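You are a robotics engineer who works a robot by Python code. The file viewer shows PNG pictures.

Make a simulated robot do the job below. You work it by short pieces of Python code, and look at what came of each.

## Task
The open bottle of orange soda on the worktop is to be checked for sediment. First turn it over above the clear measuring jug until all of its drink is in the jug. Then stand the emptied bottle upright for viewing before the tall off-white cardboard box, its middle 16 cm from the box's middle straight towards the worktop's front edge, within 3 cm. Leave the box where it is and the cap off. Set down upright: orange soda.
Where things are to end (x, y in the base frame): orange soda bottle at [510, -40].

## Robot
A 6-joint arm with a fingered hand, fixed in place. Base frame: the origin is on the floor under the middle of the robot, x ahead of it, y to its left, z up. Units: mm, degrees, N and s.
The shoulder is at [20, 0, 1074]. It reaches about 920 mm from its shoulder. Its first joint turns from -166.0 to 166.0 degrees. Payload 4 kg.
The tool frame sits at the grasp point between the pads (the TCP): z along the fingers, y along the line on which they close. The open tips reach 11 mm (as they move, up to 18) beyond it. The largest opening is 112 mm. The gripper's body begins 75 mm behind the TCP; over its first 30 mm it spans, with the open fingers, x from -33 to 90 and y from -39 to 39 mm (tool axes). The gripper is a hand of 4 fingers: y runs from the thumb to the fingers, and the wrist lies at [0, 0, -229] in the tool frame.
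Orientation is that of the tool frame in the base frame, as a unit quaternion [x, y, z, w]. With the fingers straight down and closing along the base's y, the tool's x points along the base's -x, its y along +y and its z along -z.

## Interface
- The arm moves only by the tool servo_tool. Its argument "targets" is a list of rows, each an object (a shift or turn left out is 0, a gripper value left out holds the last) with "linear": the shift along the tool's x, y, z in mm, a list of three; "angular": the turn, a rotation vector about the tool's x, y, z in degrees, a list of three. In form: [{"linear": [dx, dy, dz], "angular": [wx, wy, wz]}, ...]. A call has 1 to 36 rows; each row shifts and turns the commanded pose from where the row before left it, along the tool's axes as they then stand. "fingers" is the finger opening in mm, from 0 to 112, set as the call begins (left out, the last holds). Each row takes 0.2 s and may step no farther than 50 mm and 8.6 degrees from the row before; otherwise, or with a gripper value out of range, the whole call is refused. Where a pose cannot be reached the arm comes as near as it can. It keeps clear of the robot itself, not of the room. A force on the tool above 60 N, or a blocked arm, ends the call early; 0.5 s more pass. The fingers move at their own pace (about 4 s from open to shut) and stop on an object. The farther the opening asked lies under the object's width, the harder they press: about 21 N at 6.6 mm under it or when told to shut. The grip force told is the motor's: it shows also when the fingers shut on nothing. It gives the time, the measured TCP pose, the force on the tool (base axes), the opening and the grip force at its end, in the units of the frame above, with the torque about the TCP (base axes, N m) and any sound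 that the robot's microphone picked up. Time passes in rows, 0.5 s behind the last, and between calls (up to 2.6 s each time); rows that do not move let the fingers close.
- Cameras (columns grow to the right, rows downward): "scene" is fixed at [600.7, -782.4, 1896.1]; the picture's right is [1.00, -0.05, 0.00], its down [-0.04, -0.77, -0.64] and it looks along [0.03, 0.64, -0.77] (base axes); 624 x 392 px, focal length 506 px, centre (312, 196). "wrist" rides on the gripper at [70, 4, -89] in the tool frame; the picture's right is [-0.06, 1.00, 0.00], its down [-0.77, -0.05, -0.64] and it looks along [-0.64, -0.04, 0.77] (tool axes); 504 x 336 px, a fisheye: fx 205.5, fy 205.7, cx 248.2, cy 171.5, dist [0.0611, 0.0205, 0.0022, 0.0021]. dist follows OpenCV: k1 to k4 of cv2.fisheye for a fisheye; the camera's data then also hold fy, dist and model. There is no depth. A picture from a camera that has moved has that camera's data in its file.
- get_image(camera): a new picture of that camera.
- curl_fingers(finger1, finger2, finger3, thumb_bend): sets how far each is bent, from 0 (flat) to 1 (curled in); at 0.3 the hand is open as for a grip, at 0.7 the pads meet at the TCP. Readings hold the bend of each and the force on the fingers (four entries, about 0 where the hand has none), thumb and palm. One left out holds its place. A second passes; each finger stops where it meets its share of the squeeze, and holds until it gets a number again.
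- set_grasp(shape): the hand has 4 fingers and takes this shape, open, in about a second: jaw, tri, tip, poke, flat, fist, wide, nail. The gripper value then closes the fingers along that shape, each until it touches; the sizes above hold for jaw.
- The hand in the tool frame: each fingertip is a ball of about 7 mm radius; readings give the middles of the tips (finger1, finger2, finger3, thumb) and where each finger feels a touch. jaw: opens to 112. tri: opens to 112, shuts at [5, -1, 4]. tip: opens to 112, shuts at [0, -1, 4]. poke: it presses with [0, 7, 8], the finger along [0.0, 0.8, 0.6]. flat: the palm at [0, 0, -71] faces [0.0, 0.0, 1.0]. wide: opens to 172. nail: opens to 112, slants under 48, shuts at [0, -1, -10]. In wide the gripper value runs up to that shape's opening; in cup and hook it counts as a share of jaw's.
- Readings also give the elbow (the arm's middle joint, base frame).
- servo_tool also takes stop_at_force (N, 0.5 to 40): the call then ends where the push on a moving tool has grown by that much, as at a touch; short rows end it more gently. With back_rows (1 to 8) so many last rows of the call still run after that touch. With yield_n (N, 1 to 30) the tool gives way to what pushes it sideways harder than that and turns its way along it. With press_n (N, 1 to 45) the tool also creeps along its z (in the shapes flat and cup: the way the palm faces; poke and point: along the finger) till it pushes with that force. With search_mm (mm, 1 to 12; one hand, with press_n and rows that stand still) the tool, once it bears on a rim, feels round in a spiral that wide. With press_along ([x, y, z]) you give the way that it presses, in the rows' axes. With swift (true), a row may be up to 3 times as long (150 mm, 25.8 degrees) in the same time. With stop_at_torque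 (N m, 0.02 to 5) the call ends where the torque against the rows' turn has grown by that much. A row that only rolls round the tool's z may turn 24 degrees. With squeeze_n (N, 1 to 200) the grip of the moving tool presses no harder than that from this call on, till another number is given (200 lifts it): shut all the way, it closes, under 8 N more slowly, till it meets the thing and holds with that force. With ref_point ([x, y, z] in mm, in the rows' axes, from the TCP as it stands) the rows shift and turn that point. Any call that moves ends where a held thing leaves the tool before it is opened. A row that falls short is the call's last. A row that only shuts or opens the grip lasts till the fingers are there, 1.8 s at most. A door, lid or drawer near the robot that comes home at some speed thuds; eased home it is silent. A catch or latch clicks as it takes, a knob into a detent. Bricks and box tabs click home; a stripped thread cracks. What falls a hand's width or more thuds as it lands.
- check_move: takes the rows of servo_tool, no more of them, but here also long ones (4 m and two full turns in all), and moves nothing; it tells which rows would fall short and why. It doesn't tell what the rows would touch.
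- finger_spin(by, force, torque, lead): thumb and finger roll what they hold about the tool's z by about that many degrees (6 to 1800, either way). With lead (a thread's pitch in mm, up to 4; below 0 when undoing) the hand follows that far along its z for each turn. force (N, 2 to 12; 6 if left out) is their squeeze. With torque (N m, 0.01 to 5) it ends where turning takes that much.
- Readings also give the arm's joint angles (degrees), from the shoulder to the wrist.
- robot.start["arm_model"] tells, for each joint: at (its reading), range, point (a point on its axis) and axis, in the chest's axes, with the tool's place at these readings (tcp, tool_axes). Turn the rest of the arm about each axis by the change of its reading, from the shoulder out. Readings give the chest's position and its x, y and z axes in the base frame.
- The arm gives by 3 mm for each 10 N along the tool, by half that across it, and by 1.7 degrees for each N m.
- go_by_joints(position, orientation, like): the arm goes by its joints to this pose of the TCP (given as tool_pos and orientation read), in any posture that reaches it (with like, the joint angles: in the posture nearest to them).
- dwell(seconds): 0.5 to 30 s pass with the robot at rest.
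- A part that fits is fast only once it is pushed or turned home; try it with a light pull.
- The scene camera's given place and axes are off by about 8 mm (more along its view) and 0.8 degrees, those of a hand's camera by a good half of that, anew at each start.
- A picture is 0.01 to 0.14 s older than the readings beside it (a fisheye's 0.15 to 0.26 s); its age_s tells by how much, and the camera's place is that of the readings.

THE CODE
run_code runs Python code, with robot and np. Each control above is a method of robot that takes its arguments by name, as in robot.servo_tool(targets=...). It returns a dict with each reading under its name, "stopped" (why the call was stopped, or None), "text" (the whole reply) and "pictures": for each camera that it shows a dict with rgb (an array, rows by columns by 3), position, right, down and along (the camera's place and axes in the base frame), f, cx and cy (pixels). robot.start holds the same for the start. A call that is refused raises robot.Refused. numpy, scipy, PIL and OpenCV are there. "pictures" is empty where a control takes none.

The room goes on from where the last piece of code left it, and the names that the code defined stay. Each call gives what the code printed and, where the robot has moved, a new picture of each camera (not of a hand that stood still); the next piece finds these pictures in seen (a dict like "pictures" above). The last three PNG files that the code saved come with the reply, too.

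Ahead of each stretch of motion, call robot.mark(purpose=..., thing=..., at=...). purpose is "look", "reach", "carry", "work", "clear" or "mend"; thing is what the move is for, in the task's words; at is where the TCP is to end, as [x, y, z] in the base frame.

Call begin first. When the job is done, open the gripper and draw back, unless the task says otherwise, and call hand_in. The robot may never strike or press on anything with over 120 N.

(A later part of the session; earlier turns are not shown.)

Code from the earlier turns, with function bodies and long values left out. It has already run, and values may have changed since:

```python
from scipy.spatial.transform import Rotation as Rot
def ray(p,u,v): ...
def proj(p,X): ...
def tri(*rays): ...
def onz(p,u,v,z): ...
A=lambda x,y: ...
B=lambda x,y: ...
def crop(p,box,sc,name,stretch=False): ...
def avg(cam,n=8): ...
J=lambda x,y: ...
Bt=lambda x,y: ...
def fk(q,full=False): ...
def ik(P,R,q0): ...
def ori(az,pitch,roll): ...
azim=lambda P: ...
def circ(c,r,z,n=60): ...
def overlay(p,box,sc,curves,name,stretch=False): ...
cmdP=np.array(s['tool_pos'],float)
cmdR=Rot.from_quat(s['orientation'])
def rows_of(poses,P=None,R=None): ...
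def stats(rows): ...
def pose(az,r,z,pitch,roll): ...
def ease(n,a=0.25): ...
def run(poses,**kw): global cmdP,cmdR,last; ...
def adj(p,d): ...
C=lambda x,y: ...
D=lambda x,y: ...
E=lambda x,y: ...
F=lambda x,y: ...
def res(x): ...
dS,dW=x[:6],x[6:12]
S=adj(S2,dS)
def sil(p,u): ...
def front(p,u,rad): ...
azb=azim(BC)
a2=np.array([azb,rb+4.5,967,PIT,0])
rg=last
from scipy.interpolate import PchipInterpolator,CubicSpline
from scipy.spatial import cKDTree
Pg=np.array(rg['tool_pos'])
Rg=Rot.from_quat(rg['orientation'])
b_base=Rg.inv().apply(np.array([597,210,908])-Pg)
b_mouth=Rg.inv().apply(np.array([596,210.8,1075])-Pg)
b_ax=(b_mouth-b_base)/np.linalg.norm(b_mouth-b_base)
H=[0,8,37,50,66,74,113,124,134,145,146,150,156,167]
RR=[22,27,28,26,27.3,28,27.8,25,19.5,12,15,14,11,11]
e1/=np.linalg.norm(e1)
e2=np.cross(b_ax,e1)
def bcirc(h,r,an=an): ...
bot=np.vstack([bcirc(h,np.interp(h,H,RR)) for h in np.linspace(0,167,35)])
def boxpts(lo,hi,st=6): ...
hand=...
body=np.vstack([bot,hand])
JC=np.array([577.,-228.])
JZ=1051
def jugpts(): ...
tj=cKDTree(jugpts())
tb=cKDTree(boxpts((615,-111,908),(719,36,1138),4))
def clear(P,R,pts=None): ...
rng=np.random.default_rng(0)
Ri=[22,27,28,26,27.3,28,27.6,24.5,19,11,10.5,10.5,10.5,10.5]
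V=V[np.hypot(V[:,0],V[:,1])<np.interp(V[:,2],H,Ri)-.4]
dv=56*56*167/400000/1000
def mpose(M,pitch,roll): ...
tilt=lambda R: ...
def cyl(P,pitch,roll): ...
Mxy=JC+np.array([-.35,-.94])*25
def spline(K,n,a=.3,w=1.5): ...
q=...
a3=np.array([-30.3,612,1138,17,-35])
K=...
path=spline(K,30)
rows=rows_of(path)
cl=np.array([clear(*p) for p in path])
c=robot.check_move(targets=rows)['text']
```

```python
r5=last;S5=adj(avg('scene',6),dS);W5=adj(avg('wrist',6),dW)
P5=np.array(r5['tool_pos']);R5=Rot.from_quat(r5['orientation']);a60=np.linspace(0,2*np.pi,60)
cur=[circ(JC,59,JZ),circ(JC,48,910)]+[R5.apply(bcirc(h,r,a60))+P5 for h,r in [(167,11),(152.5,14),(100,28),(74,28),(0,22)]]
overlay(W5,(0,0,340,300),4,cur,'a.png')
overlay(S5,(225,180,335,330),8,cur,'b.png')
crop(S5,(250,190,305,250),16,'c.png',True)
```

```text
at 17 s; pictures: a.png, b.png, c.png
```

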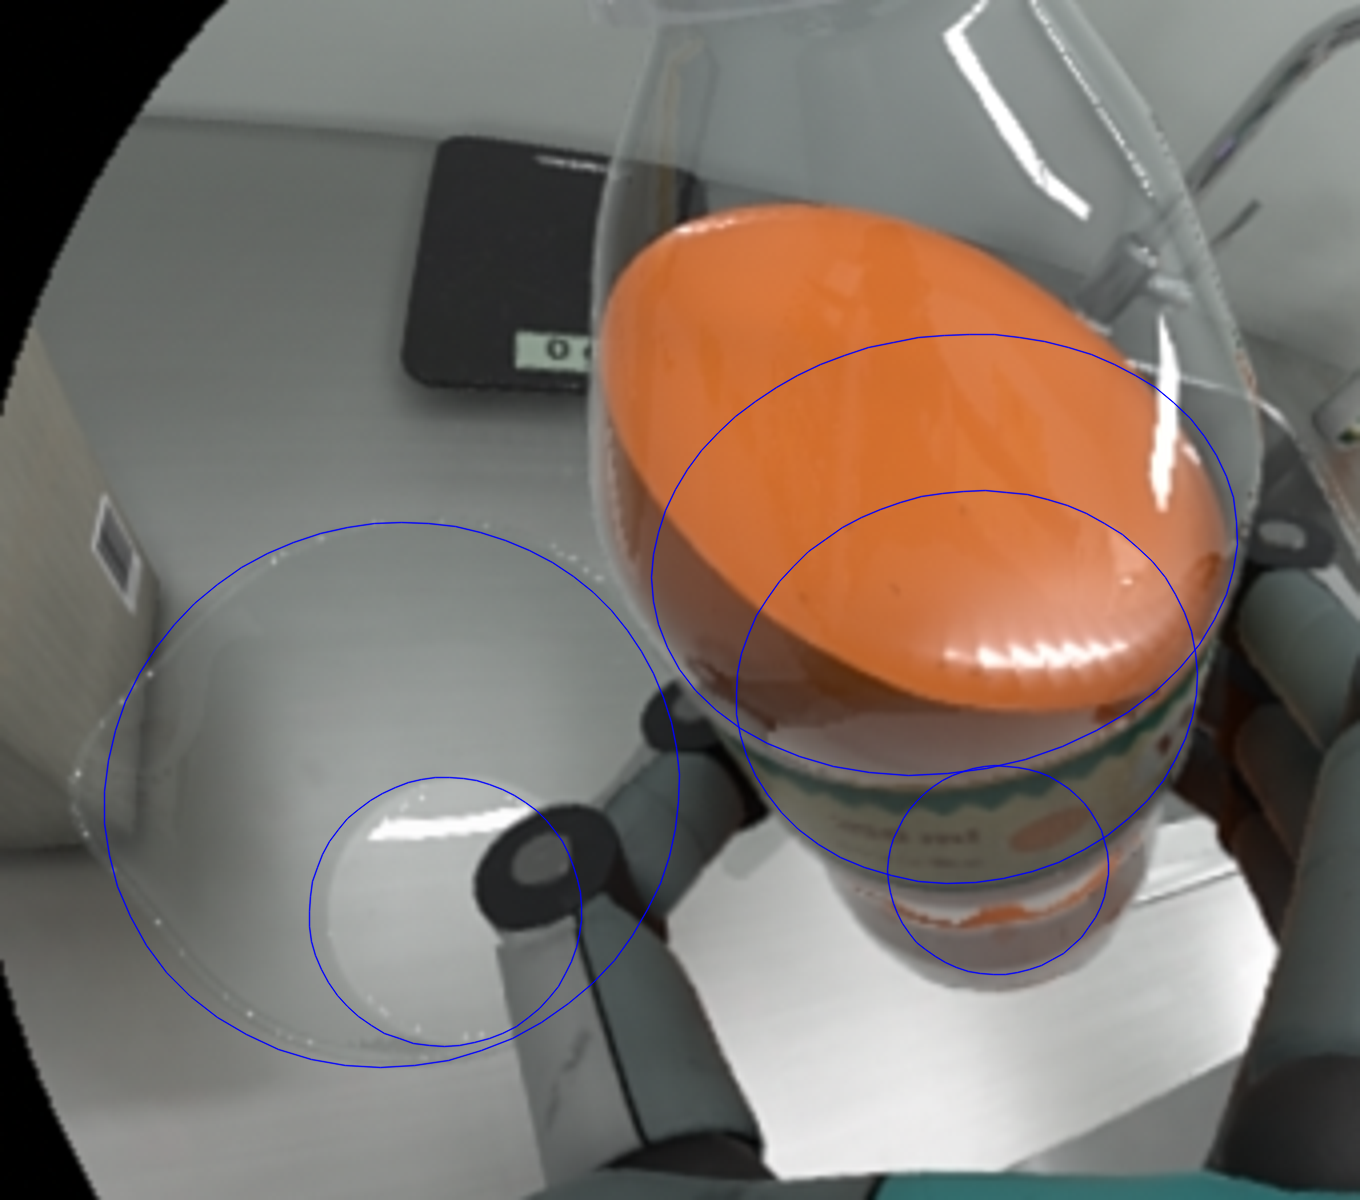

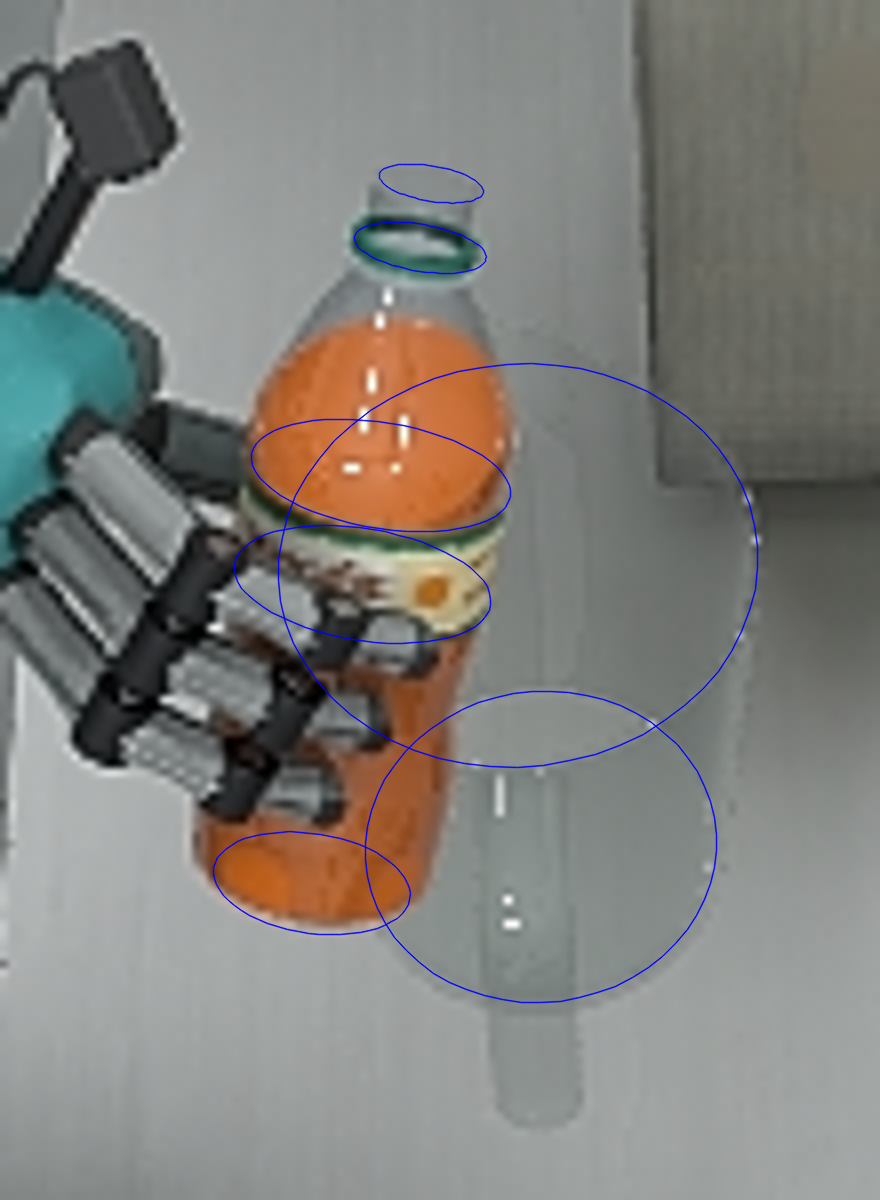

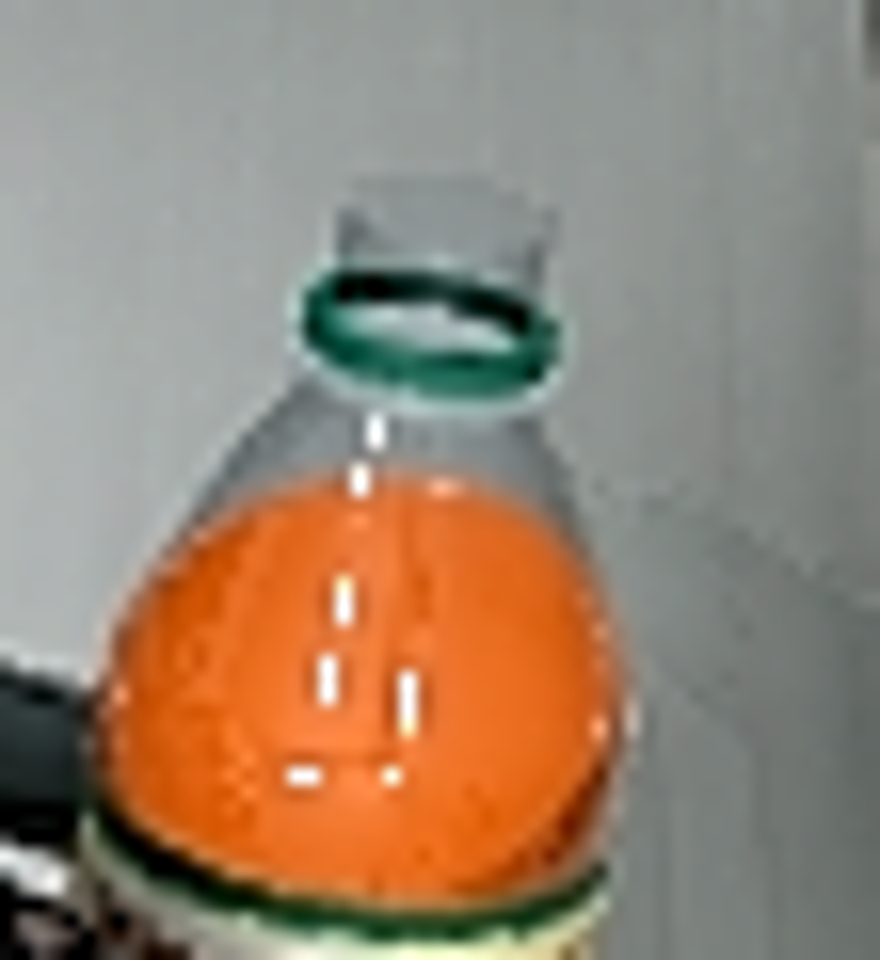

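```python
JC=np.array([578.,-230.]);JZ=1050;tj=cKDTree(jugpts())
b_mouth=b_base+165.5*b_ax
def caps(pts,rs):
    u=rng.normal(size=(80,3));u/=np.linalg.norm(u,axis=1)[:,None];pts=np.array(pts,float);o=[]
    for i in range(len(pts)-1):
        for t in np.linspace(0,1,6): o.append(pts[i]*(1-t)+pts[i+1]*t+u*(rs[i]*(1-t)+rs[i+1]*t))
    return np.vstack(o)
hand=np.vstack([boxpts((-29,20,-75),(29,58,11)),caps([(0,-32,3),(0,-43,-12),(0,-48,-35),(0,-32,-78)],[8,11,12,13]),boxpts((-48,-40,-160),(35,40,-72)),boxpts((50,-16,-125),(92,22,-75)),boxpts((-45,-45,-275),(45,45,-160),10)])
body=np.vstack([bot,hand])
M0=cmdP+cmdR.apply(b_mouth);print(M0-[*JC,JZ])
# roll, mouth dx, dy, height over rim, pitch
PK=np.array([[35,*(M0-[*JC,JZ]),17],[55,-9,-22,122,15.5],[68,-9,-22,87,14],[75,-9,-22,71,13.3],[82,-9,-22,57,12.6],[90,-9,-22,43,12],[100,-9,-22,33,10],[110,-8,-21,28,8],[130,-4,-15,24,3],[155,2,-7,23,-4],[178,5,0,23,-9]])
fp=PchipInterpolator(PK[:,0],PK[:,1:])
def ppose(r):
    v=fp(r);return mpose(v[:3]+[*JC,JZ],v[3],-r)
st=np.r_[1.5,3.5,5,5.5,5.5,4.5,3.5,2.5,1.6,1.1,np.full(26,.85)];rl1=35+np.cumsum(st);print(rl1)
path=[ppose(r) for r in rl1];rows=rows_of(path);print(stats(rows))
for r in list(range(40,178,8))+[178]:
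    p=ppose(r);print(r,round(tilt(p[1])),p[0],np.array(clear(*p)))
print(robot.check_move(targets=rows)['text'])
```

```text
[-12.6 -20.7 175.5]
[36.5 40.  45.  50.5 56.  60.5 64.  66.5 68.1 69.2 70.1 70.9 71.8 72.6 73.5 74.3 75.2 76.  76.9 77.7 78.6 79.4 80.3 81.1 82.  82.8 83.7 84.5 85.4 86.2 87.1
 87.9 88.8 89.6 90.5 91.3]
(36, np.float64(10.237852265664054), np.float64(5.406421065367499))
40 39 [ 547.9 -315.8 1129.9] [ 32.4   1.  154.7 161.1]
48 46 [ 546.5 -326.2 1118.1] [ 27.9   1.  146.9 152.5]
56 54 [ 544.9 -335.1 1107.5] [ 23.6   0.  142.5 146.3]
64 62 [ 543.7 -342.5 1097.6] [ 20.7   0.  141.8 141.3]
72 69 [ 543.5 -348.4 1090.9] [ 16.8   0.  143.1 134.9]
80 77 [ 544.2 -352.7 1087.6] [ 16.4   0.  144.4 129.7]
88 85 [ 546.  -355.3 1086.5] [ 16.9   0.  145.8 127.7]
96 93 [ 548.9 -356.2 1091.2] [ 15.    1.  146.2 131.2]
104 101 [ 552.8 -355.  1100. ] [ 15.7   1.  142.9 139.7]
112 109 [ 558.4 -350.8 1110.9] [ 18.5   1.  138.3 151.5]
120 117 [ 564.8 -343.4 1122.6] [ 22.2   1.  132.7 156.9]
128 125 [ 571.5 -333.4 1134.1] [ 20.9   0.  126.7 156.3]
136 133 [ 578.2 -321.6 1145.2] [ 20.4   0.  121.2 156.6]
144 141 [ 584.5 -308.1 1155. ] [ 19.5   0.  115.9 157.2]
152 149 [ 590.3 -293.1 1163.2] [ 19.    0.  110.9 158.1]
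160 157 [ 595.4 -277.3 1169.6] [ 18.9   0.   95.9 158.7]
168 164 [ 599.9 -261.  1173.9] [ 18.7   0.   81.3 158.1]
176 170 [ 603.9 -244.3 1176.3] [ 18.8   0.   67.7 157.7]
178 171 [ 604.8 -240.1 1176.5] [ 18.8   0.   64.5 157.6]
every row is in reach
fingertips at the last pose, as now bent (base frame): [[565.0, -344.0, 1110.0], [555.0, -360.0, 1112.0], [545.0, -376.0, 1115.0], [543.0, -354.0, 1056.0]]
at 17 s; pictures: scene, wrist
```

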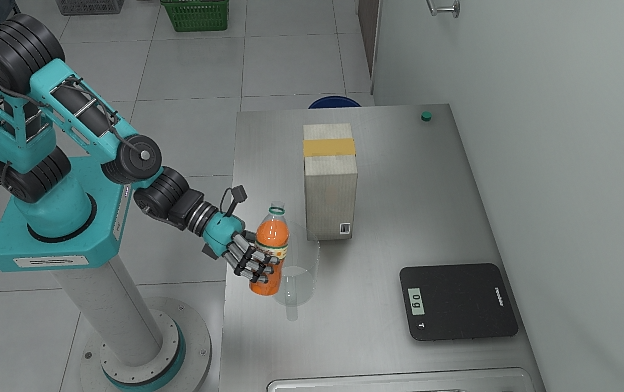

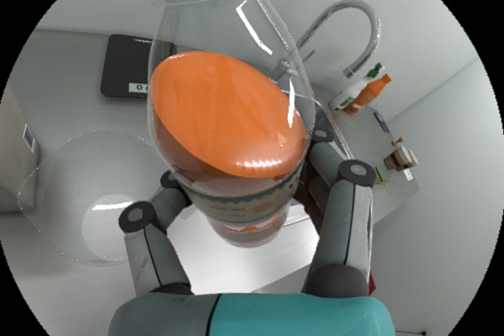

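```python
robot.mark(purpose='work',thing='orange soda bottle',at=[float(x) for x in path[-1][0]])
run(path)
if last['pictures']:
    crop(last['pictures']['scene'],(215,190,345,350),6,'a.png');crop(last['pictures']['wrist'],(0,0,504,336),2,'b.png')
```

```text
time_s: 24.2
tool_pos: [546.8, -356.0, 1088.8]
orientation: [0.681, 0.37, 0.288, 0.562]
force: [-0.2, 0.5, -1.8]
ft_torque: [-0.01, -0.02, 0.02]
grip_width: 42.7
finger_force: 16.1
shape: jaw
bend: [0.58, 0.56, 0.54, 0.53]
finger forces: [5.2, 4.9, 4.0, 0.0, 17.0, 0.0]
fingertips: [[19.7, 23.0, 3.8], [0.6, 26.3, 4.2], [-18.8, 29.4, 3.6], [0.2, -32.3, 2.9]]
touch: [[18.1, 19.0, 3.0], [-1.9, 22.1, 3.5], [-20.2, 24.7, 2.5], [0.0, -27.0, 0.9]]
joint angles: [33.7, 32.1, 0.0, 120.2, 0.9, -50.7, -0.5]
elbow: [218.3, -129.0, 1384.4]
joints allow a turn about the tool's z of: [170.0, -170.0]
chest position: [0.5, 0.5, 1073.4]
chest axes: [[1.0, 0.0, 0.0], [0.0, 1.0, 0.0], [0.0, 0.0, 1.0]]
stopped None err [-0.3 -0.1  1.1] [-0.2 -0.1 -0.3]
at 24 s; pictures: scene, wrist
```

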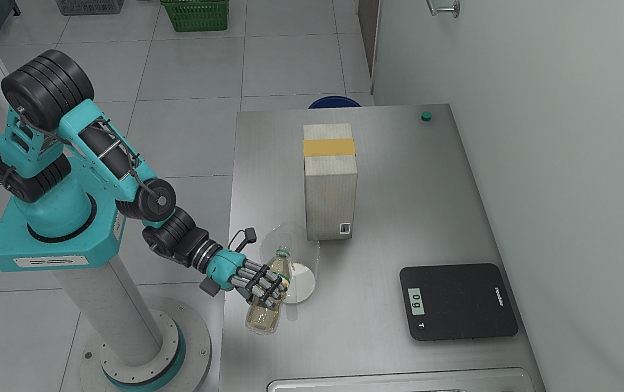

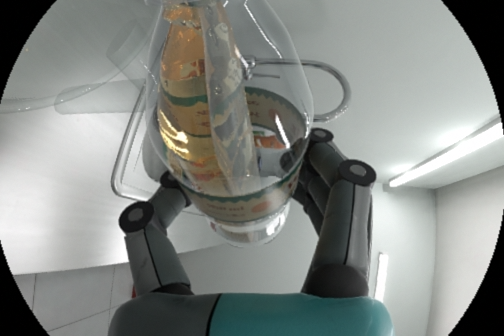

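```python
crop(seen['scene'],(215,190,345,350),6,'a.png');crop(seen['wrist'],(0,0,504,336),2,'b.png')
```

```text
at 24 s; pictures: a.png, b.png
```

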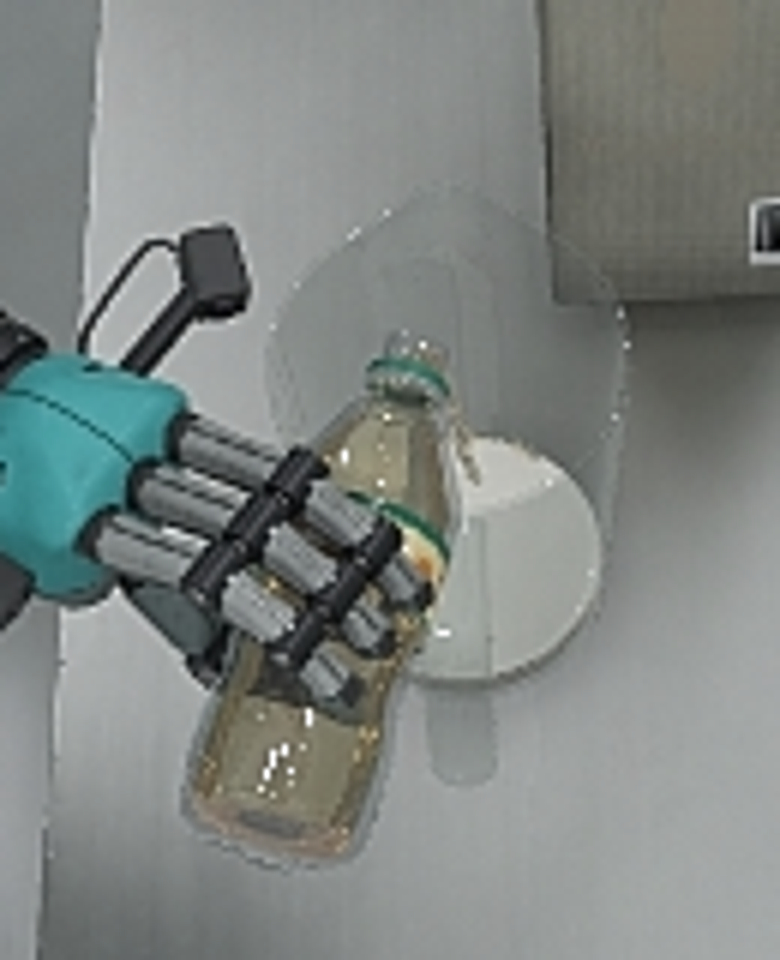

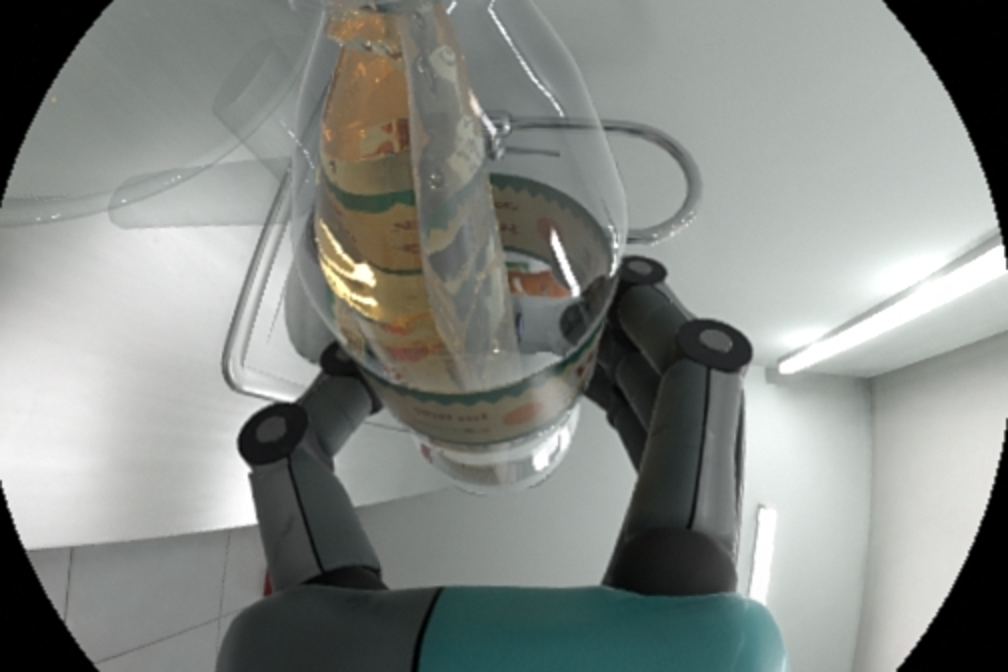

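```python
st=np.r_[np.full(19,.95),1.3,1.8,2.5,3.5,4.5,np.full(8,5.6),4.8,3.4,1.6];st[19:]*=(178-rl1[-1]-st[:19].sum())/st[19:].sum()
rl2=rl1[-1]+np.cumsum(st);rl2[-1]=178;path=[ppose(r) for r in rl2];rows=rows_of(path);print(stats(rows))
c=robot.check_move(targets=rows)['text'];print(c)
if c.startswith('every'):
    robot.mark(purpose='work',thing='orange soda bottle',at=[float(x) for x in path[-1][0]])
    run(path)
    print(robot.dwell(seconds=2.5)['text'])
    S6=adj(avg('scene',3),dS);W6=adj(avg('wrist',3),dW)
    crop(S6,(215,170,345,350),6,'a.png');crop(W6,(0,0,504,336),2,'b.png')
```

```text
(35, np.float64(12.691609535294313), np.float64(5.952915815303885))
every row is in reach
fingertips at the last pose, as now bent (base frame): [[620.0, -221.0, 1159.0], [618.0, -217.0, 1178.0], [616.0, -214.0, 1197.0], [595.0, -271.0, 1176.0]]
time_s: 35.0
tool_pos: [605.2, -240.0, 1177.2]
orientation: [0.137, 0.636, -0.134, 0.748]
force: [-0.1, 0.2, -0.2]
ft_torque: [0.03, -0.01, 0.01]
grip_width: 42.6
finger_force: 16.3
shape: jaw
bend: [0.58, 0.56, 0.54, 0.53]
finger forces: [5.9, 5.5, 4.2, 0.0, 16.7, 0.0]
fingertips: [[19.7, 23.0, 3.8], [0.6, 26.3, 4.2], [-18.8, 29.4, 3.6], [0.2, -32.3, 2.9]]
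touch: [[18.8, 19.6, 3.0], [-1.2, 21.8, 2.3], [-19.8, 24.9, 3.0], [-0.8, -26.8, 0.5]]
joint angles: [22.6, 30.7, 0.0, 121.0, -1.2, -70.6, -89.0]
elbow: [233.3, -89.0, 1389.8]
joints allow a turn about the tool's z of: [260.0, -90.0]
chest position: [0.5, 0.6, 1073.4]
chest axes: [[1.0, 0.0, 0.0], [0.0, 1.0, -0.0001], [0.0, 0.0001, 1.0]]
stopped None err [0.4 0.1 0.7] [0.1 0.1 0. ]
time_s: 37.6
tool_pos: [605.2, -240.2, 1177.2]
orientation: [0.137, 0.636, -0.133, 0.748]
force: [0.3, 0.0, -0.3]
mean force: [-0.06, 0.08, -0.48]
ft_torque: [0.02, 0.01, 0.0]
grip_width: 42.6
finger_force: 16.1
shape: jaw
bend: [0.58, 0.56, 0.54, 0.53]
finger forces: [6.0, 5.6, 4.3, 0.0, 16.6, 0.0]
fingertips: [[19.7, 23.0, 3.8], [0.6, 26.3, 4.2], [-18.8, 29.4, 3.6], [0.2, -32.3, 2.9]]
touch: [[19.1, 19.4, 3.7], [-0.5, 21.5, 2.7], [-19.2, 24.9, 3.3], [-0.5, -26.5, -0.2]]
joint angles: [22.7, 30.7, 0.0, 121.0, -1.2, -70.6, -89.0]
elbow: [233.3, -89.0, 1389.8]
chest position: [0.5, 0.5, 1073.4]
chest axes: [[1.0, 0.0, 0.0], [0.0, 1.0, 0.0], [0.0, 0.0, 1.0]]
at 38 s; pictures: scene, wrist, a.png, b.png
```

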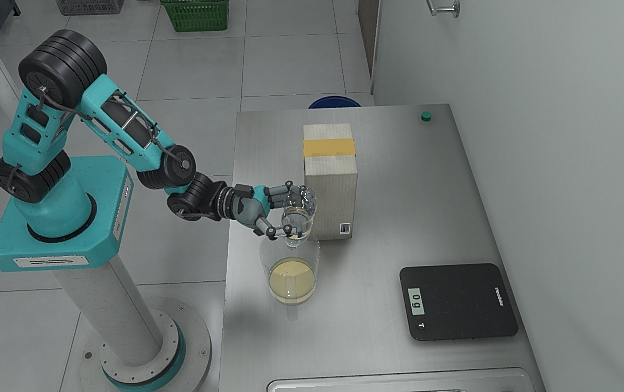

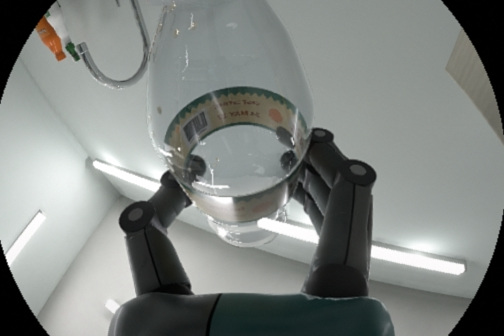

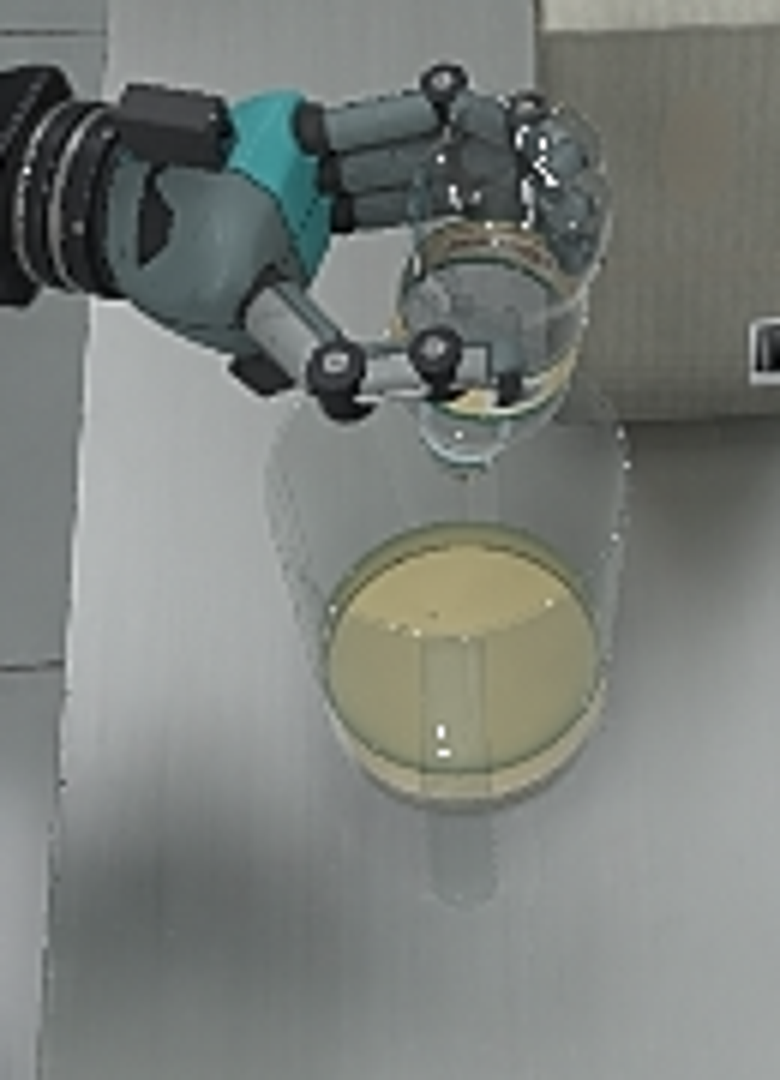

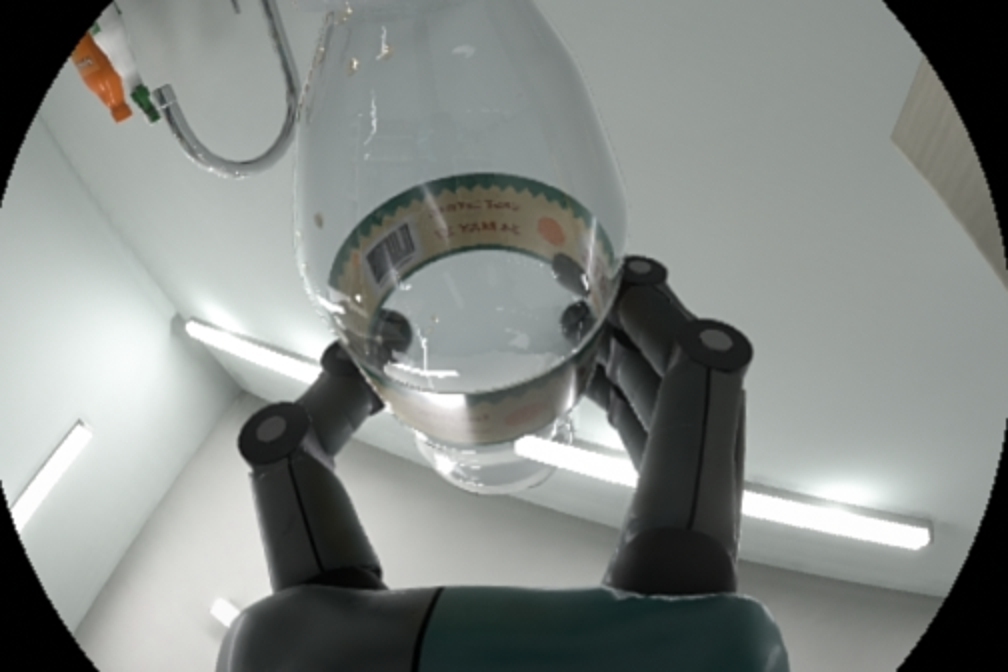

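```python
d=robot.dwell(seconds=3);print(d['mean force'])
S7=adj(avg('scene',3),dS);W7=adj(avg('wrist',5),dW)
P7=np.array(d['tool_pos']);R7=Rot.from_quat(d['orientation'])
cur=[R7.apply(bcirc(h,r,a60))+P7 for h,r in [(100,28),(74,28),(37,28)]]
overlay(W7,(130,0,340,260),5,cur,'a.png',True);crop(S7,(250,210,335,315),10,'b.png')
```

```text
[-0.04, -0.07, -0.29]
at 41 s; pictures: scene, wrist, a.png, b.png
```

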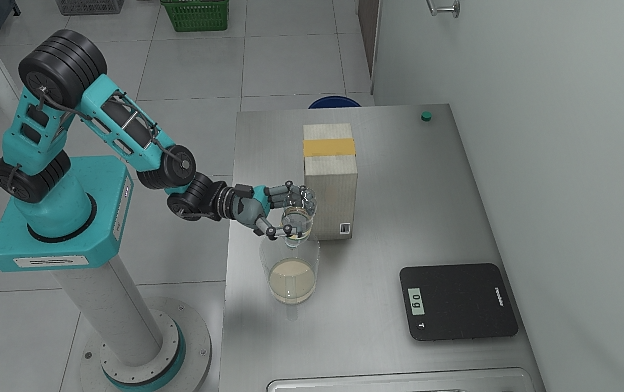

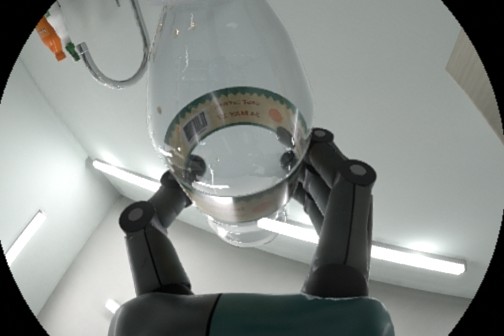

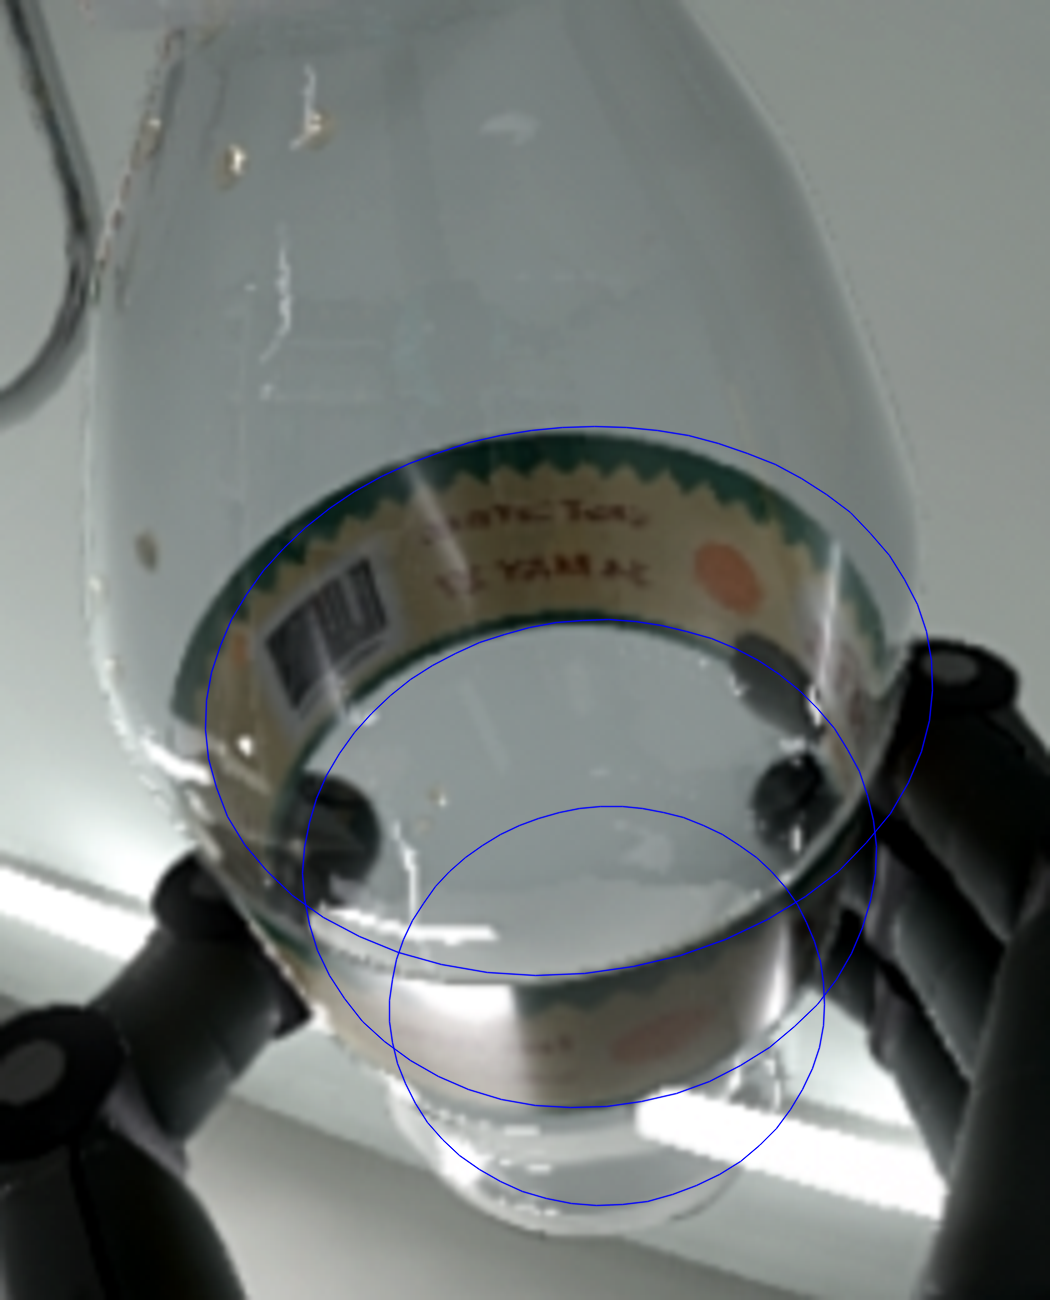

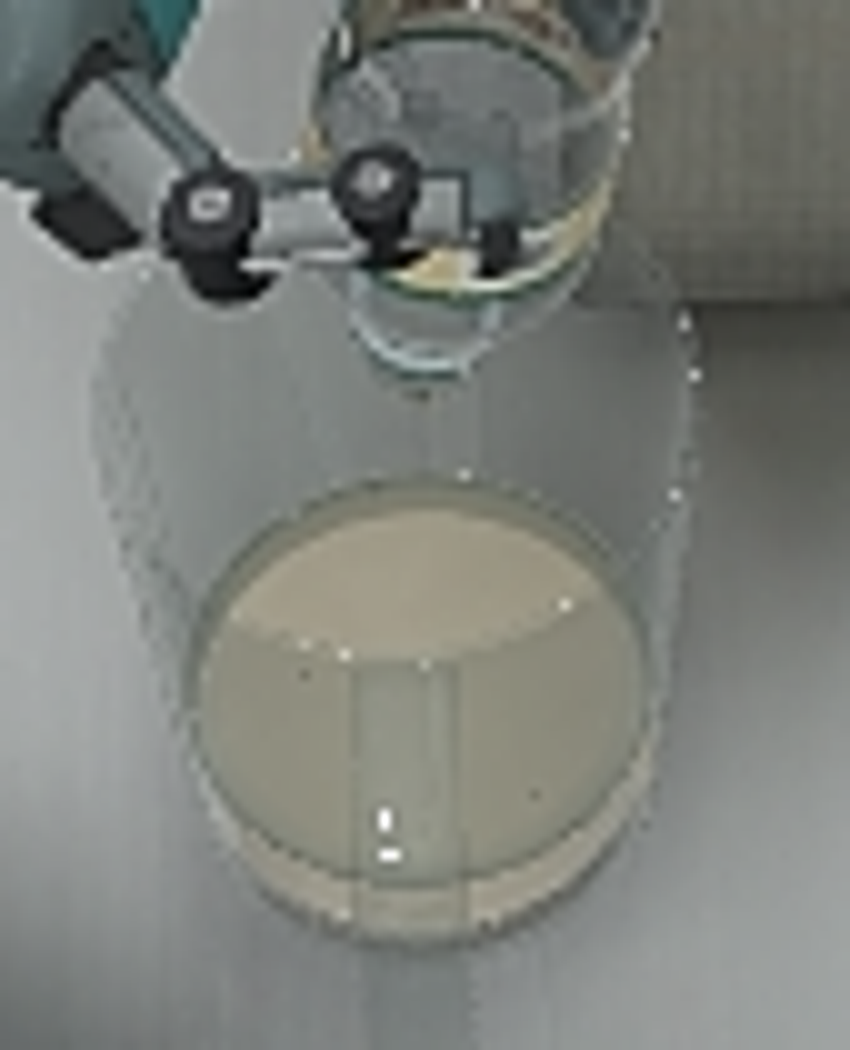

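```python
b_base=b_base+[0,-2.8,0];b_mouth=b_mouth+[0,-2.8,0];bot=bot+[0,-2.8,0];body=np.vstack([bot,hand])
def place(xy,z):
    az=azim(xy)
    for _ in range(8):
        R=ori(az,18.2,0.4);P=np.array([*xy,z])-R.apply(b_base);az=azim(P)
    return cyl(P,18.2,0.4)
ap=place((510,-39),908);print(ap,tilt(pose(*ap)[1]),ik(*pose(*ap),[4,40,0,146,0,-78,90]))
a4=cyl(cmdP,-9,-178);print(a4)
K=np.array([a4,[-25,622,1174,-1,-145],[-27,600,1160,7,-108],[-26,570,1152,13,-72],[-20,532,1146,17,-36],[-12,508,1122,18,-10],[-6,500,1065,18.2,-1],ap+[0,0,45,0,0],ap+[0,0,10,0,0]])
pathR=spline(K,46,.2,2.2);print(stats(rows_of(pathR)))
q=np.array(last['joint angles'])
for p in pathR:
    q,e=ik(*p,q);print(p[0],round(tilt(p[1])),p[0]+p[1].apply(b_mouth)-[*JC,JZ],np.array(clear(*p)),q[3:6])
print(robot.check_move(targets=rows_of(pathR[1::2]+[pose(*ap),pose(*(ap-[0,0,4,0,0]))]))['text'])
```

```text
[ -5.  497.9 967.5  18.2   0.4] 0.1658902468101556 (array([  4.8,  40.9,   0. , 146.5,   1.2, -79.2,  91.6]), np.float64(0.001486322687222747))
[ -22.3  631.7 1176.5   -9.  -178. ]
(46, np.float64(17.11215641654734), np.float64(6.943472993284997))
[ 604.5 -240.6 1176.5] 170 [ 3.8 -2.1 22.9] [ 19.    0.   64.8 157.8] [121.1  -0.5 -70.5]
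[ 603.6 -242.  1176.5] 170 [ 3.3 -0.6 23.1] [ 19.5   0.   65.9 158.2] [121.1  -0.4 -69.9]
[ 602.1 -244.3 1176.4] 168 [ 2.5  2.  23.6] [ 20.5   0.   67.7 159.2] [121.2  -0.4 -68.9]
[ 600.  -247.3 1176.3] 165 [ 1.3  5.6 24.5] [ 21.8   0.   70.7 160.7] [121.3  -0.4 -67.5]
[ 597.2 -250.8 1176. ] 161 [-0.2 10.1 26.1] [ 24.    0.   74.8 163.1] [121.5  -0.3 -65.9]
[ 593.8 -254.5 1175.6] 156 [-2.  15.6 28.7] [ 26.9   0.   80.2 164.9] [121.7  -0.3 -64.1]
[ 590.  -258.2 1175. ] 151 [-3.9 21.7 32.4] [ 31.    0.   86.8 167.7] [122.   -0.2 -62.1]
[ 585.8 -261.7 1174.3] 144 [-5.9 28.2 37.5] [ 36.    0.   88.7 171.9] [122.3  -0.2 -60. ]
[ 581.4 -264.9 1173.2] 138 [-7.9 34.6 43.5] [ 41.7   0.   85.7 177. ] [122.6  -0.2 -58. ]
[ 576.2 -268.1 1171.1] 131 [-10.4  40.2  49.6] [ 45.5   1.   82.6 182.4] [123.   -0.2 -56.1]
[ 570.6 -270.9 1168.3] 125 [-13.1  45.1  56. ] [ 48.5   1.   80.4 188.1] [123.6  -0.2 -54.5]
[ 564.9 -272.9 1165.2] 118 [-15.9  49.8  63. ] [ 53.5   1.   78.7 194.6] [124.2  -0.2 -52.9]
[ 559.6 -273.5 1162.3] 112 [-18.3  54.5  70.9] [ 60.3   1.   76.8 202.1] [124.8  -0.1 -51.5]
[ 555.  -272.4 1160. ] 105 [-20.3  59.6  79.9] [ 58.8   0.   74.5 199. ] [125.4  -0.1 -50.1]
[ 550.9 -269.7 1158.2] 98 [-22.1  65.   90. ] [ 56.1   0.   72.1 196.8] [126.1  -0.1 -48.6]
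[ 546.7 -266.1 1156.6] 92 [-24.2  69.9 100.7] [ 54.5   0.   71.2 195.5] [126.8  -0.1 -47.2]
[ 542.4 -261.8 1155.1] 85 [-26.6  74.  111.6] [ 53.9   0.   72.2 195.2] [127.5  -0.1 -45.9]
[ 538.3 -257.  1153.7] 78 [-29.2  77.2 122.2] [ 53.7   0.   75.4 195. ] [128.3  -0.1 -44.7]
[ 534.3 -251.9 1152.5] 72 [-32.1  79.6 132.1] [ 53.9   0.   80.4 195.3] [129.1  -0.1 -43.7]
[ 530.7 -246.2 1151.4] 66 [-35.   81.6 141.3] [ 54.4   0.   86.1 195.4] [129.9  -0.1 -42.9]
[ 527.9 -238.2 1150.5] 60 [-37.9  85.2 149.9] [ 50.5   1.   91.8 190.8] [130.7  -0.1 -42.1]
[ 525.7 -228.2 1149.8] 55 [-40.7  90.1 158. ] [ 45.7   1.   91.8 186.7] [131.5  -0.1 -41.4]
[ 524.  -217.  1149.1] 49 [-43.3  95.6 165.3] [ 41.6   1.   89.8 183. ] [132.4  -0.1 -40.7]
[ 522.6 -205.1 1148.3] 44 [-46.  101.4 171.6] [ 38.2   1.   87.7 179.8] [133.2  -0.1 -40.3]
[ 521.4 -193.2 1147.3] 39 [-48.6 107.  176.9] [ 35.8   1.   86.  177. ] [134.1  -0.1 -40. ]
[ 520.4 -181.8 1146. ] 35 [-51.2 111.9 181. ] [ 34.5   1.   84.9 174.4] [134.9  -0.1 -40. ]
[ 519.6 -170.2 1144. ] 30 [-53.8 116.6 183.8] [ 34.2   1.   82.6 171.6] [135.8  -0.1 -40.2]
[ 518.9 -157.7 1141.2] 25 [-56.3 121.9 185.3] [ 35.4   1.   79.8 168.4] [136.7  -0.1 -40.8]
[ 518.3 -144.7 1137.6] 21 [-58.7 127.7 185.2] [ 37.4   1.   77.5 164.8] [137.7  -0.2 -41.5]
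[ 517.8 -131.6 1133.3] 17 [-60.9 133.7 183.6] [ 41.2   1.   75.6 160.8] [138.6  -0.2 -42.4]
[ 517.5 -119.  1128.3] 13 [-62.7 140.2 180.6] [ 46.4   1.   75.4 156.4] [139.6  -0.2 -43.5]
[ 517.4 -107.  1122.7] 10 [-64.  147.  176.3] [ 50.6   1.   75.6 151.6] [140.4  -0.2 -44.8]
[ 517.6  -95.1 1115.6] 8 [-64.7 154.7 170. ] [ 56.8   1.   75.5 145.1] [141.3  -0.2 -46.5]
[ 518.   -82.3 1105.6] 6 [-65.2 163.6 160.7] [ 58.4   0.   75.3 135.8] [142.3  -0.2 -48.8]
[ 518.2  -70.1 1093.7] 4 [-65.6 172.4 149.2] [ 61.5   0.   75.3 124.5] [143.3  -0.2 -51.7]
[ 518.1  -59.8 1080.5] 3 [-66.  179.9 136.3] [ 62.4   0.   75.5 112. ] [144.3  -0.3 -54.8]
[ 517.8  -52.9 1067. ] 2 [-66.6 184.9 122.9] [63.2  0.  75.8 98.9] [145.1  -0.3 -58. ]
[ 517.3  -49.  1052.9] 1 [-67.2 187.6 108.9] [62.7  0.  76.4 85. ] [145.8  -0.4 -61.3]
[ 516.9  -46.  1037.6] 0 [-67.8 189.8  93.6] [61.7  0.  76.9 69.9] [146.4  -0.6 -64.8]
[ 516.5  -44.2 1022.7] 0 [-68.2 191.1  78.8] [62.2  0.  77.2 55.2] [146.7  -0.8 -68.1]
[ 516.5  -43.7 1009.7] 0 [-68.3 191.4  65.7] [63.1  0.  77.3 42.2] [146.9  -1.4 -70.9]
[516.5 -43.7 998.6] 0 [-68.3 191.4  54.6] [65.6  0.  77.3 31.1] [146.9  -3.3 -73.2]
[516.5 -43.7 989.6] 0 [-68.3 191.4  45.6] [68.8  0.  77.3 22. ] [146.9   5.8 -75. ]
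[516.5 -43.7 982.9] 0 [-68.3 191.4  39. ] [71.8  0.  77.3 15.4] [146.8   3.6 -76.3]
[516.5 -43.7 978.8] 0 [-68.3 191.4  34.9] [73.9  0.  77.3 11.3] [146.7   2.3 -77.1]
[516.5 -43.7 977.5] 0 [-68.3 191.4  33.5] [74.7  0.  77.3  9.9] [146.7   2.1 -77.3]
every row is in reach
fingertips at the last pose, as now bent (base frame): [[524.0, -67.0, 980.0], [517.0, -70.0, 962.0], [511.0, -72.0, 944.0], [522.0, -12.0, 963.0]]
at 41 s; pictures: scene, wrist
```

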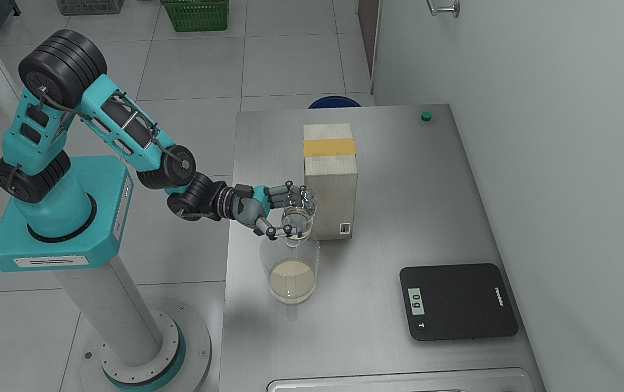

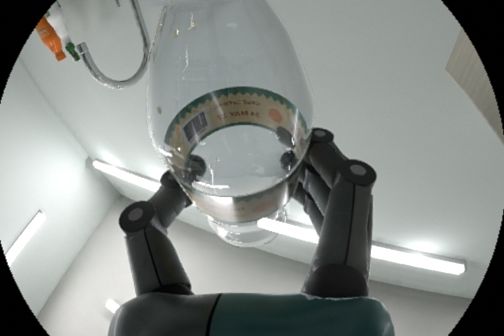

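```python
ap=place((512,-39),908)
K=np.array([a4,[-26,627,1171,-1,-145],[-28.6,612,1155,7,-108],[-27.5,582,1150,13,-72],[-21,538,1144,17,-36],[-12,512,1120,18,-10],[-6,504,1065,18.2,-1],ap+[0,2,45,0,0],ap+[0,0,9,0,0]])
pathR=spline(K,36,.17,3.3);rows=rows_of(pathR);print(stats(rows))
cl=np.array([clear(*p) for p in pathR]);print(cl.min(0))
print([(round(tilt(p[1])),round(np.linalg.norm((p[0]+p[1].apply(b_mouth))[:2]-JC))) for p in pathR[:16]])
c=robot.check_move(targets=rows)['text'];print(c)
if c.startswith('every') and stats(rows)[2]<8.6 and cl[:,0].min()>17:
    robot.mark(purpose='carry',thing='orange soda bottle',at=[float(x) for x in pose(*ap)[0]])
    run(pathR)
```

```text
(36, np.float64(26.310892377665624), np.float64(7.673019201822171))
[19.1  0.  65.4  8.9]
[(170, 4), (169, 3), (166, 2), (161, 5), (155, 10), (148, 15), (141, 21), (134, 25), (126, 29), (119, 33), (112, 37), (104, 42), (97, 48), (89, 54), (82, 59), (75, 64)]
every row is in reach
fingertips at the last pose, as now bent (base frame): [[525.0, -67.0, 993.0], [519.0, -70.0, 975.0], [513.0, -72.0, 957.0], [524.0, -12.0, 976.0]]
time_s: 48.0
tool_pos: [517.6, -43.6, 978.0]
orientation: [0.809, -0.039, 0.587, 0.021]
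force: [0.5, -0.1, 0.9]
ft_torque: [0.0, 0.03, -0.01]
grip_width: 42.6
finger_force: 15.9
shape: jaw
bend: [0.58, 0.56, 0.54, 0.53]
finger forces: [5.9, 5.6, 4.4, 0.1, 16.6, 0.0]
fingertips: [[19.7, 23.0, 3.8], [0.6, 26.3, 4.2], [-18.8, 29.4, 3.6], [0.2, -32.3, 2.9]]
touch: [[18.6, 20.0, 3.2], [0.1, 21.3, 3.3], [-19.9, 24.4, 1.8], [-0.1, -27.1, 1.8]]
joint angles: [5.0, 39.2, 0.0, 146.3, 0.0, -77.3, 90.7]
elbow: [292.0, -23.6, 1352.2]
joints allow a turn about the tool's z of: [100.0, -280.0]
chest position: [0.5, 0.5, 1073.4]
chest axes: [[1.0, 0.0, 0.0], [0.0, 1.0, 0.0], [0.0, 0.0, 1.0]]
stopped None err [-0.9  0.1  1.5] [ 0.3 -0.1  0.1]
at 48 s; pictures: scene, wrist
```

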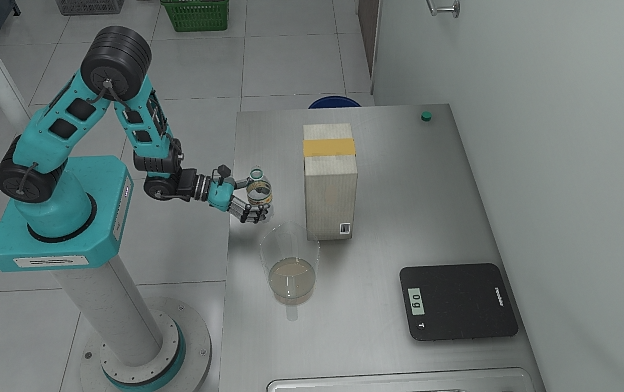

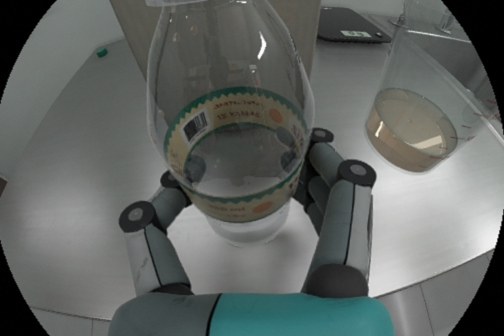

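```python
path=[pose(*(ap+[0,0,dz,0,0])) for dz in (6,3.5,1.8,0.6,-0.4,-1.2,-2,-2.8)]
robot.mark(purpose='carry',thing='orange soda bottle',at=[float(x) for x in pose(*ap)[0]])
run(path,stop_at_force=3)
```

```text
time_s: 50.2
tool_pos: [518.1, -43.9, 967.4]
orientation: [0.809, -0.04, 0.585, 0.023]
force: [-0.1, -0.1, 1.2]
ft_torque: [0.0, 0.02, 0.0]
grip_width: 42.6
finger_force: 15.6
shape: jaw
bend: [0.58, 0.56, 0.54, 0.53]
finger forces: [6.1, 5.5, 4.2, 0.0, 16.9, 0.0]
fingertips: [[19.7, 23.0, 3.8], [0.6, 26.3, 4.2], [-18.8, 29.4, 3.6], [0.2, -32.3, 2.9]]
touch: [[19.1, 18.7, 3.0], [-0.5, 21.8, 2.0], [-19.6, 24.7, 2.9], [0.3, -27.5, 0.9]]
joint angles: [5.5, 41.2, 0.0, 146.1, -2.0, -79.1, 88.5]
elbow: [304.2, -25.8, 1338.5]
joints allow a turn about the tool's z of: [90.0, -280.0]
chest position: [0.5, 0.5, 1073.4]
chest axes: [[1.0, 0.0, 0.0], [0.0, 1.0, 0.0], [0.0, 0.0, 1.0]]
stopped in row 8: the force on the tool changed by as much as was asked; the commanded pose now lies on the row's line, as far along as the tool got
stopped stopped in row 8: the force on the tool changed by as much as was asked; the commanded pose now lies on the row's line, as far along as the tool got err [-0.4 -0.2  2.7] [ 0.2  0.1 -0.1]
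at 50 s; pictures: scene, wrist
```

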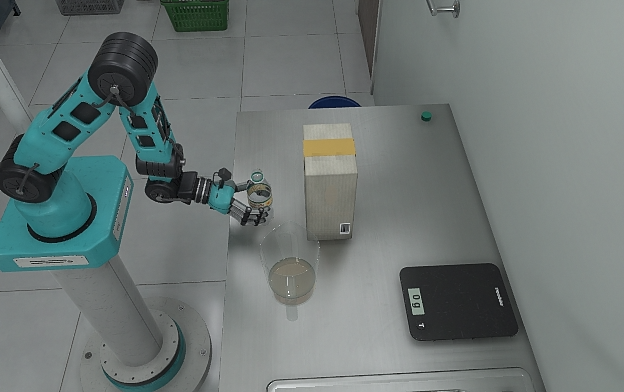

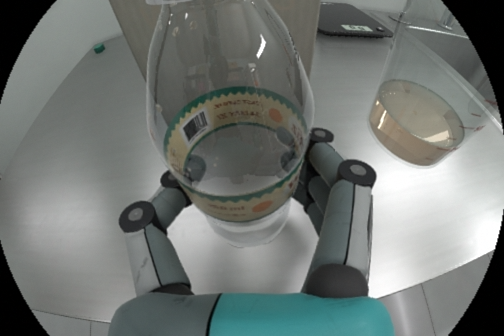

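```python
cmdP=np.array(last['tool_pos'])+[0.3,0.1,-1.2]
BP=np.array(last['tool_pos'])+Rot.from_quat(last['orientation']).apply(b_base);print(BP)
robot.mark(purpose='clear',thing='orange soda bottle',at=[float(x) for x in cmdP])
run([(cmdP,cmdR)],fingers=100)
```

```text
[511.6 -39.  908. ]
time_s: 52.5
tool_pos: [518.1, -43.8, 967.1]
orientation: [0.809, -0.04, 0.585, 0.023]
force: [0.3, -0.4, 0.0]
mean force: [0.1, 0.09, 0.44]
ft_torque: [-0.01, 0.01, 0.02]
grip_width: 98.8
finger_force: 0.2
shape: jaw
bend: [0.34, 0.34, 0.34, 0.35]
finger forces: [0.0, 0.0, 0.0, 0.0, 0.1, 0.0]
fingertips: [[18.7, 57.5, 4.1], [0.4, 56.8, 4.5], [-18.8, 56.9, 3.9], [-0.5, -57.9, 2.5]]
joint angles: [5.5, 41.2, 0.0, 146.1, -2.0, -79.2, 88.6]
elbow: [303.7, -23.4, 1342.8]
joints allow a turn about the tool's z of: [90.0, -280.0]
chest position: [0.5, 0.5, 1073.4]
chest axes: [[1.0, 0.0, 0.0], [0.0, 1.0, 0.0], [0.0, 0.0, 1.0]]
stopped None err [-0.3  0.   0.9] [ 0.2  0.1 -0.1]
at 52 s; pictures: scene, wrist
```

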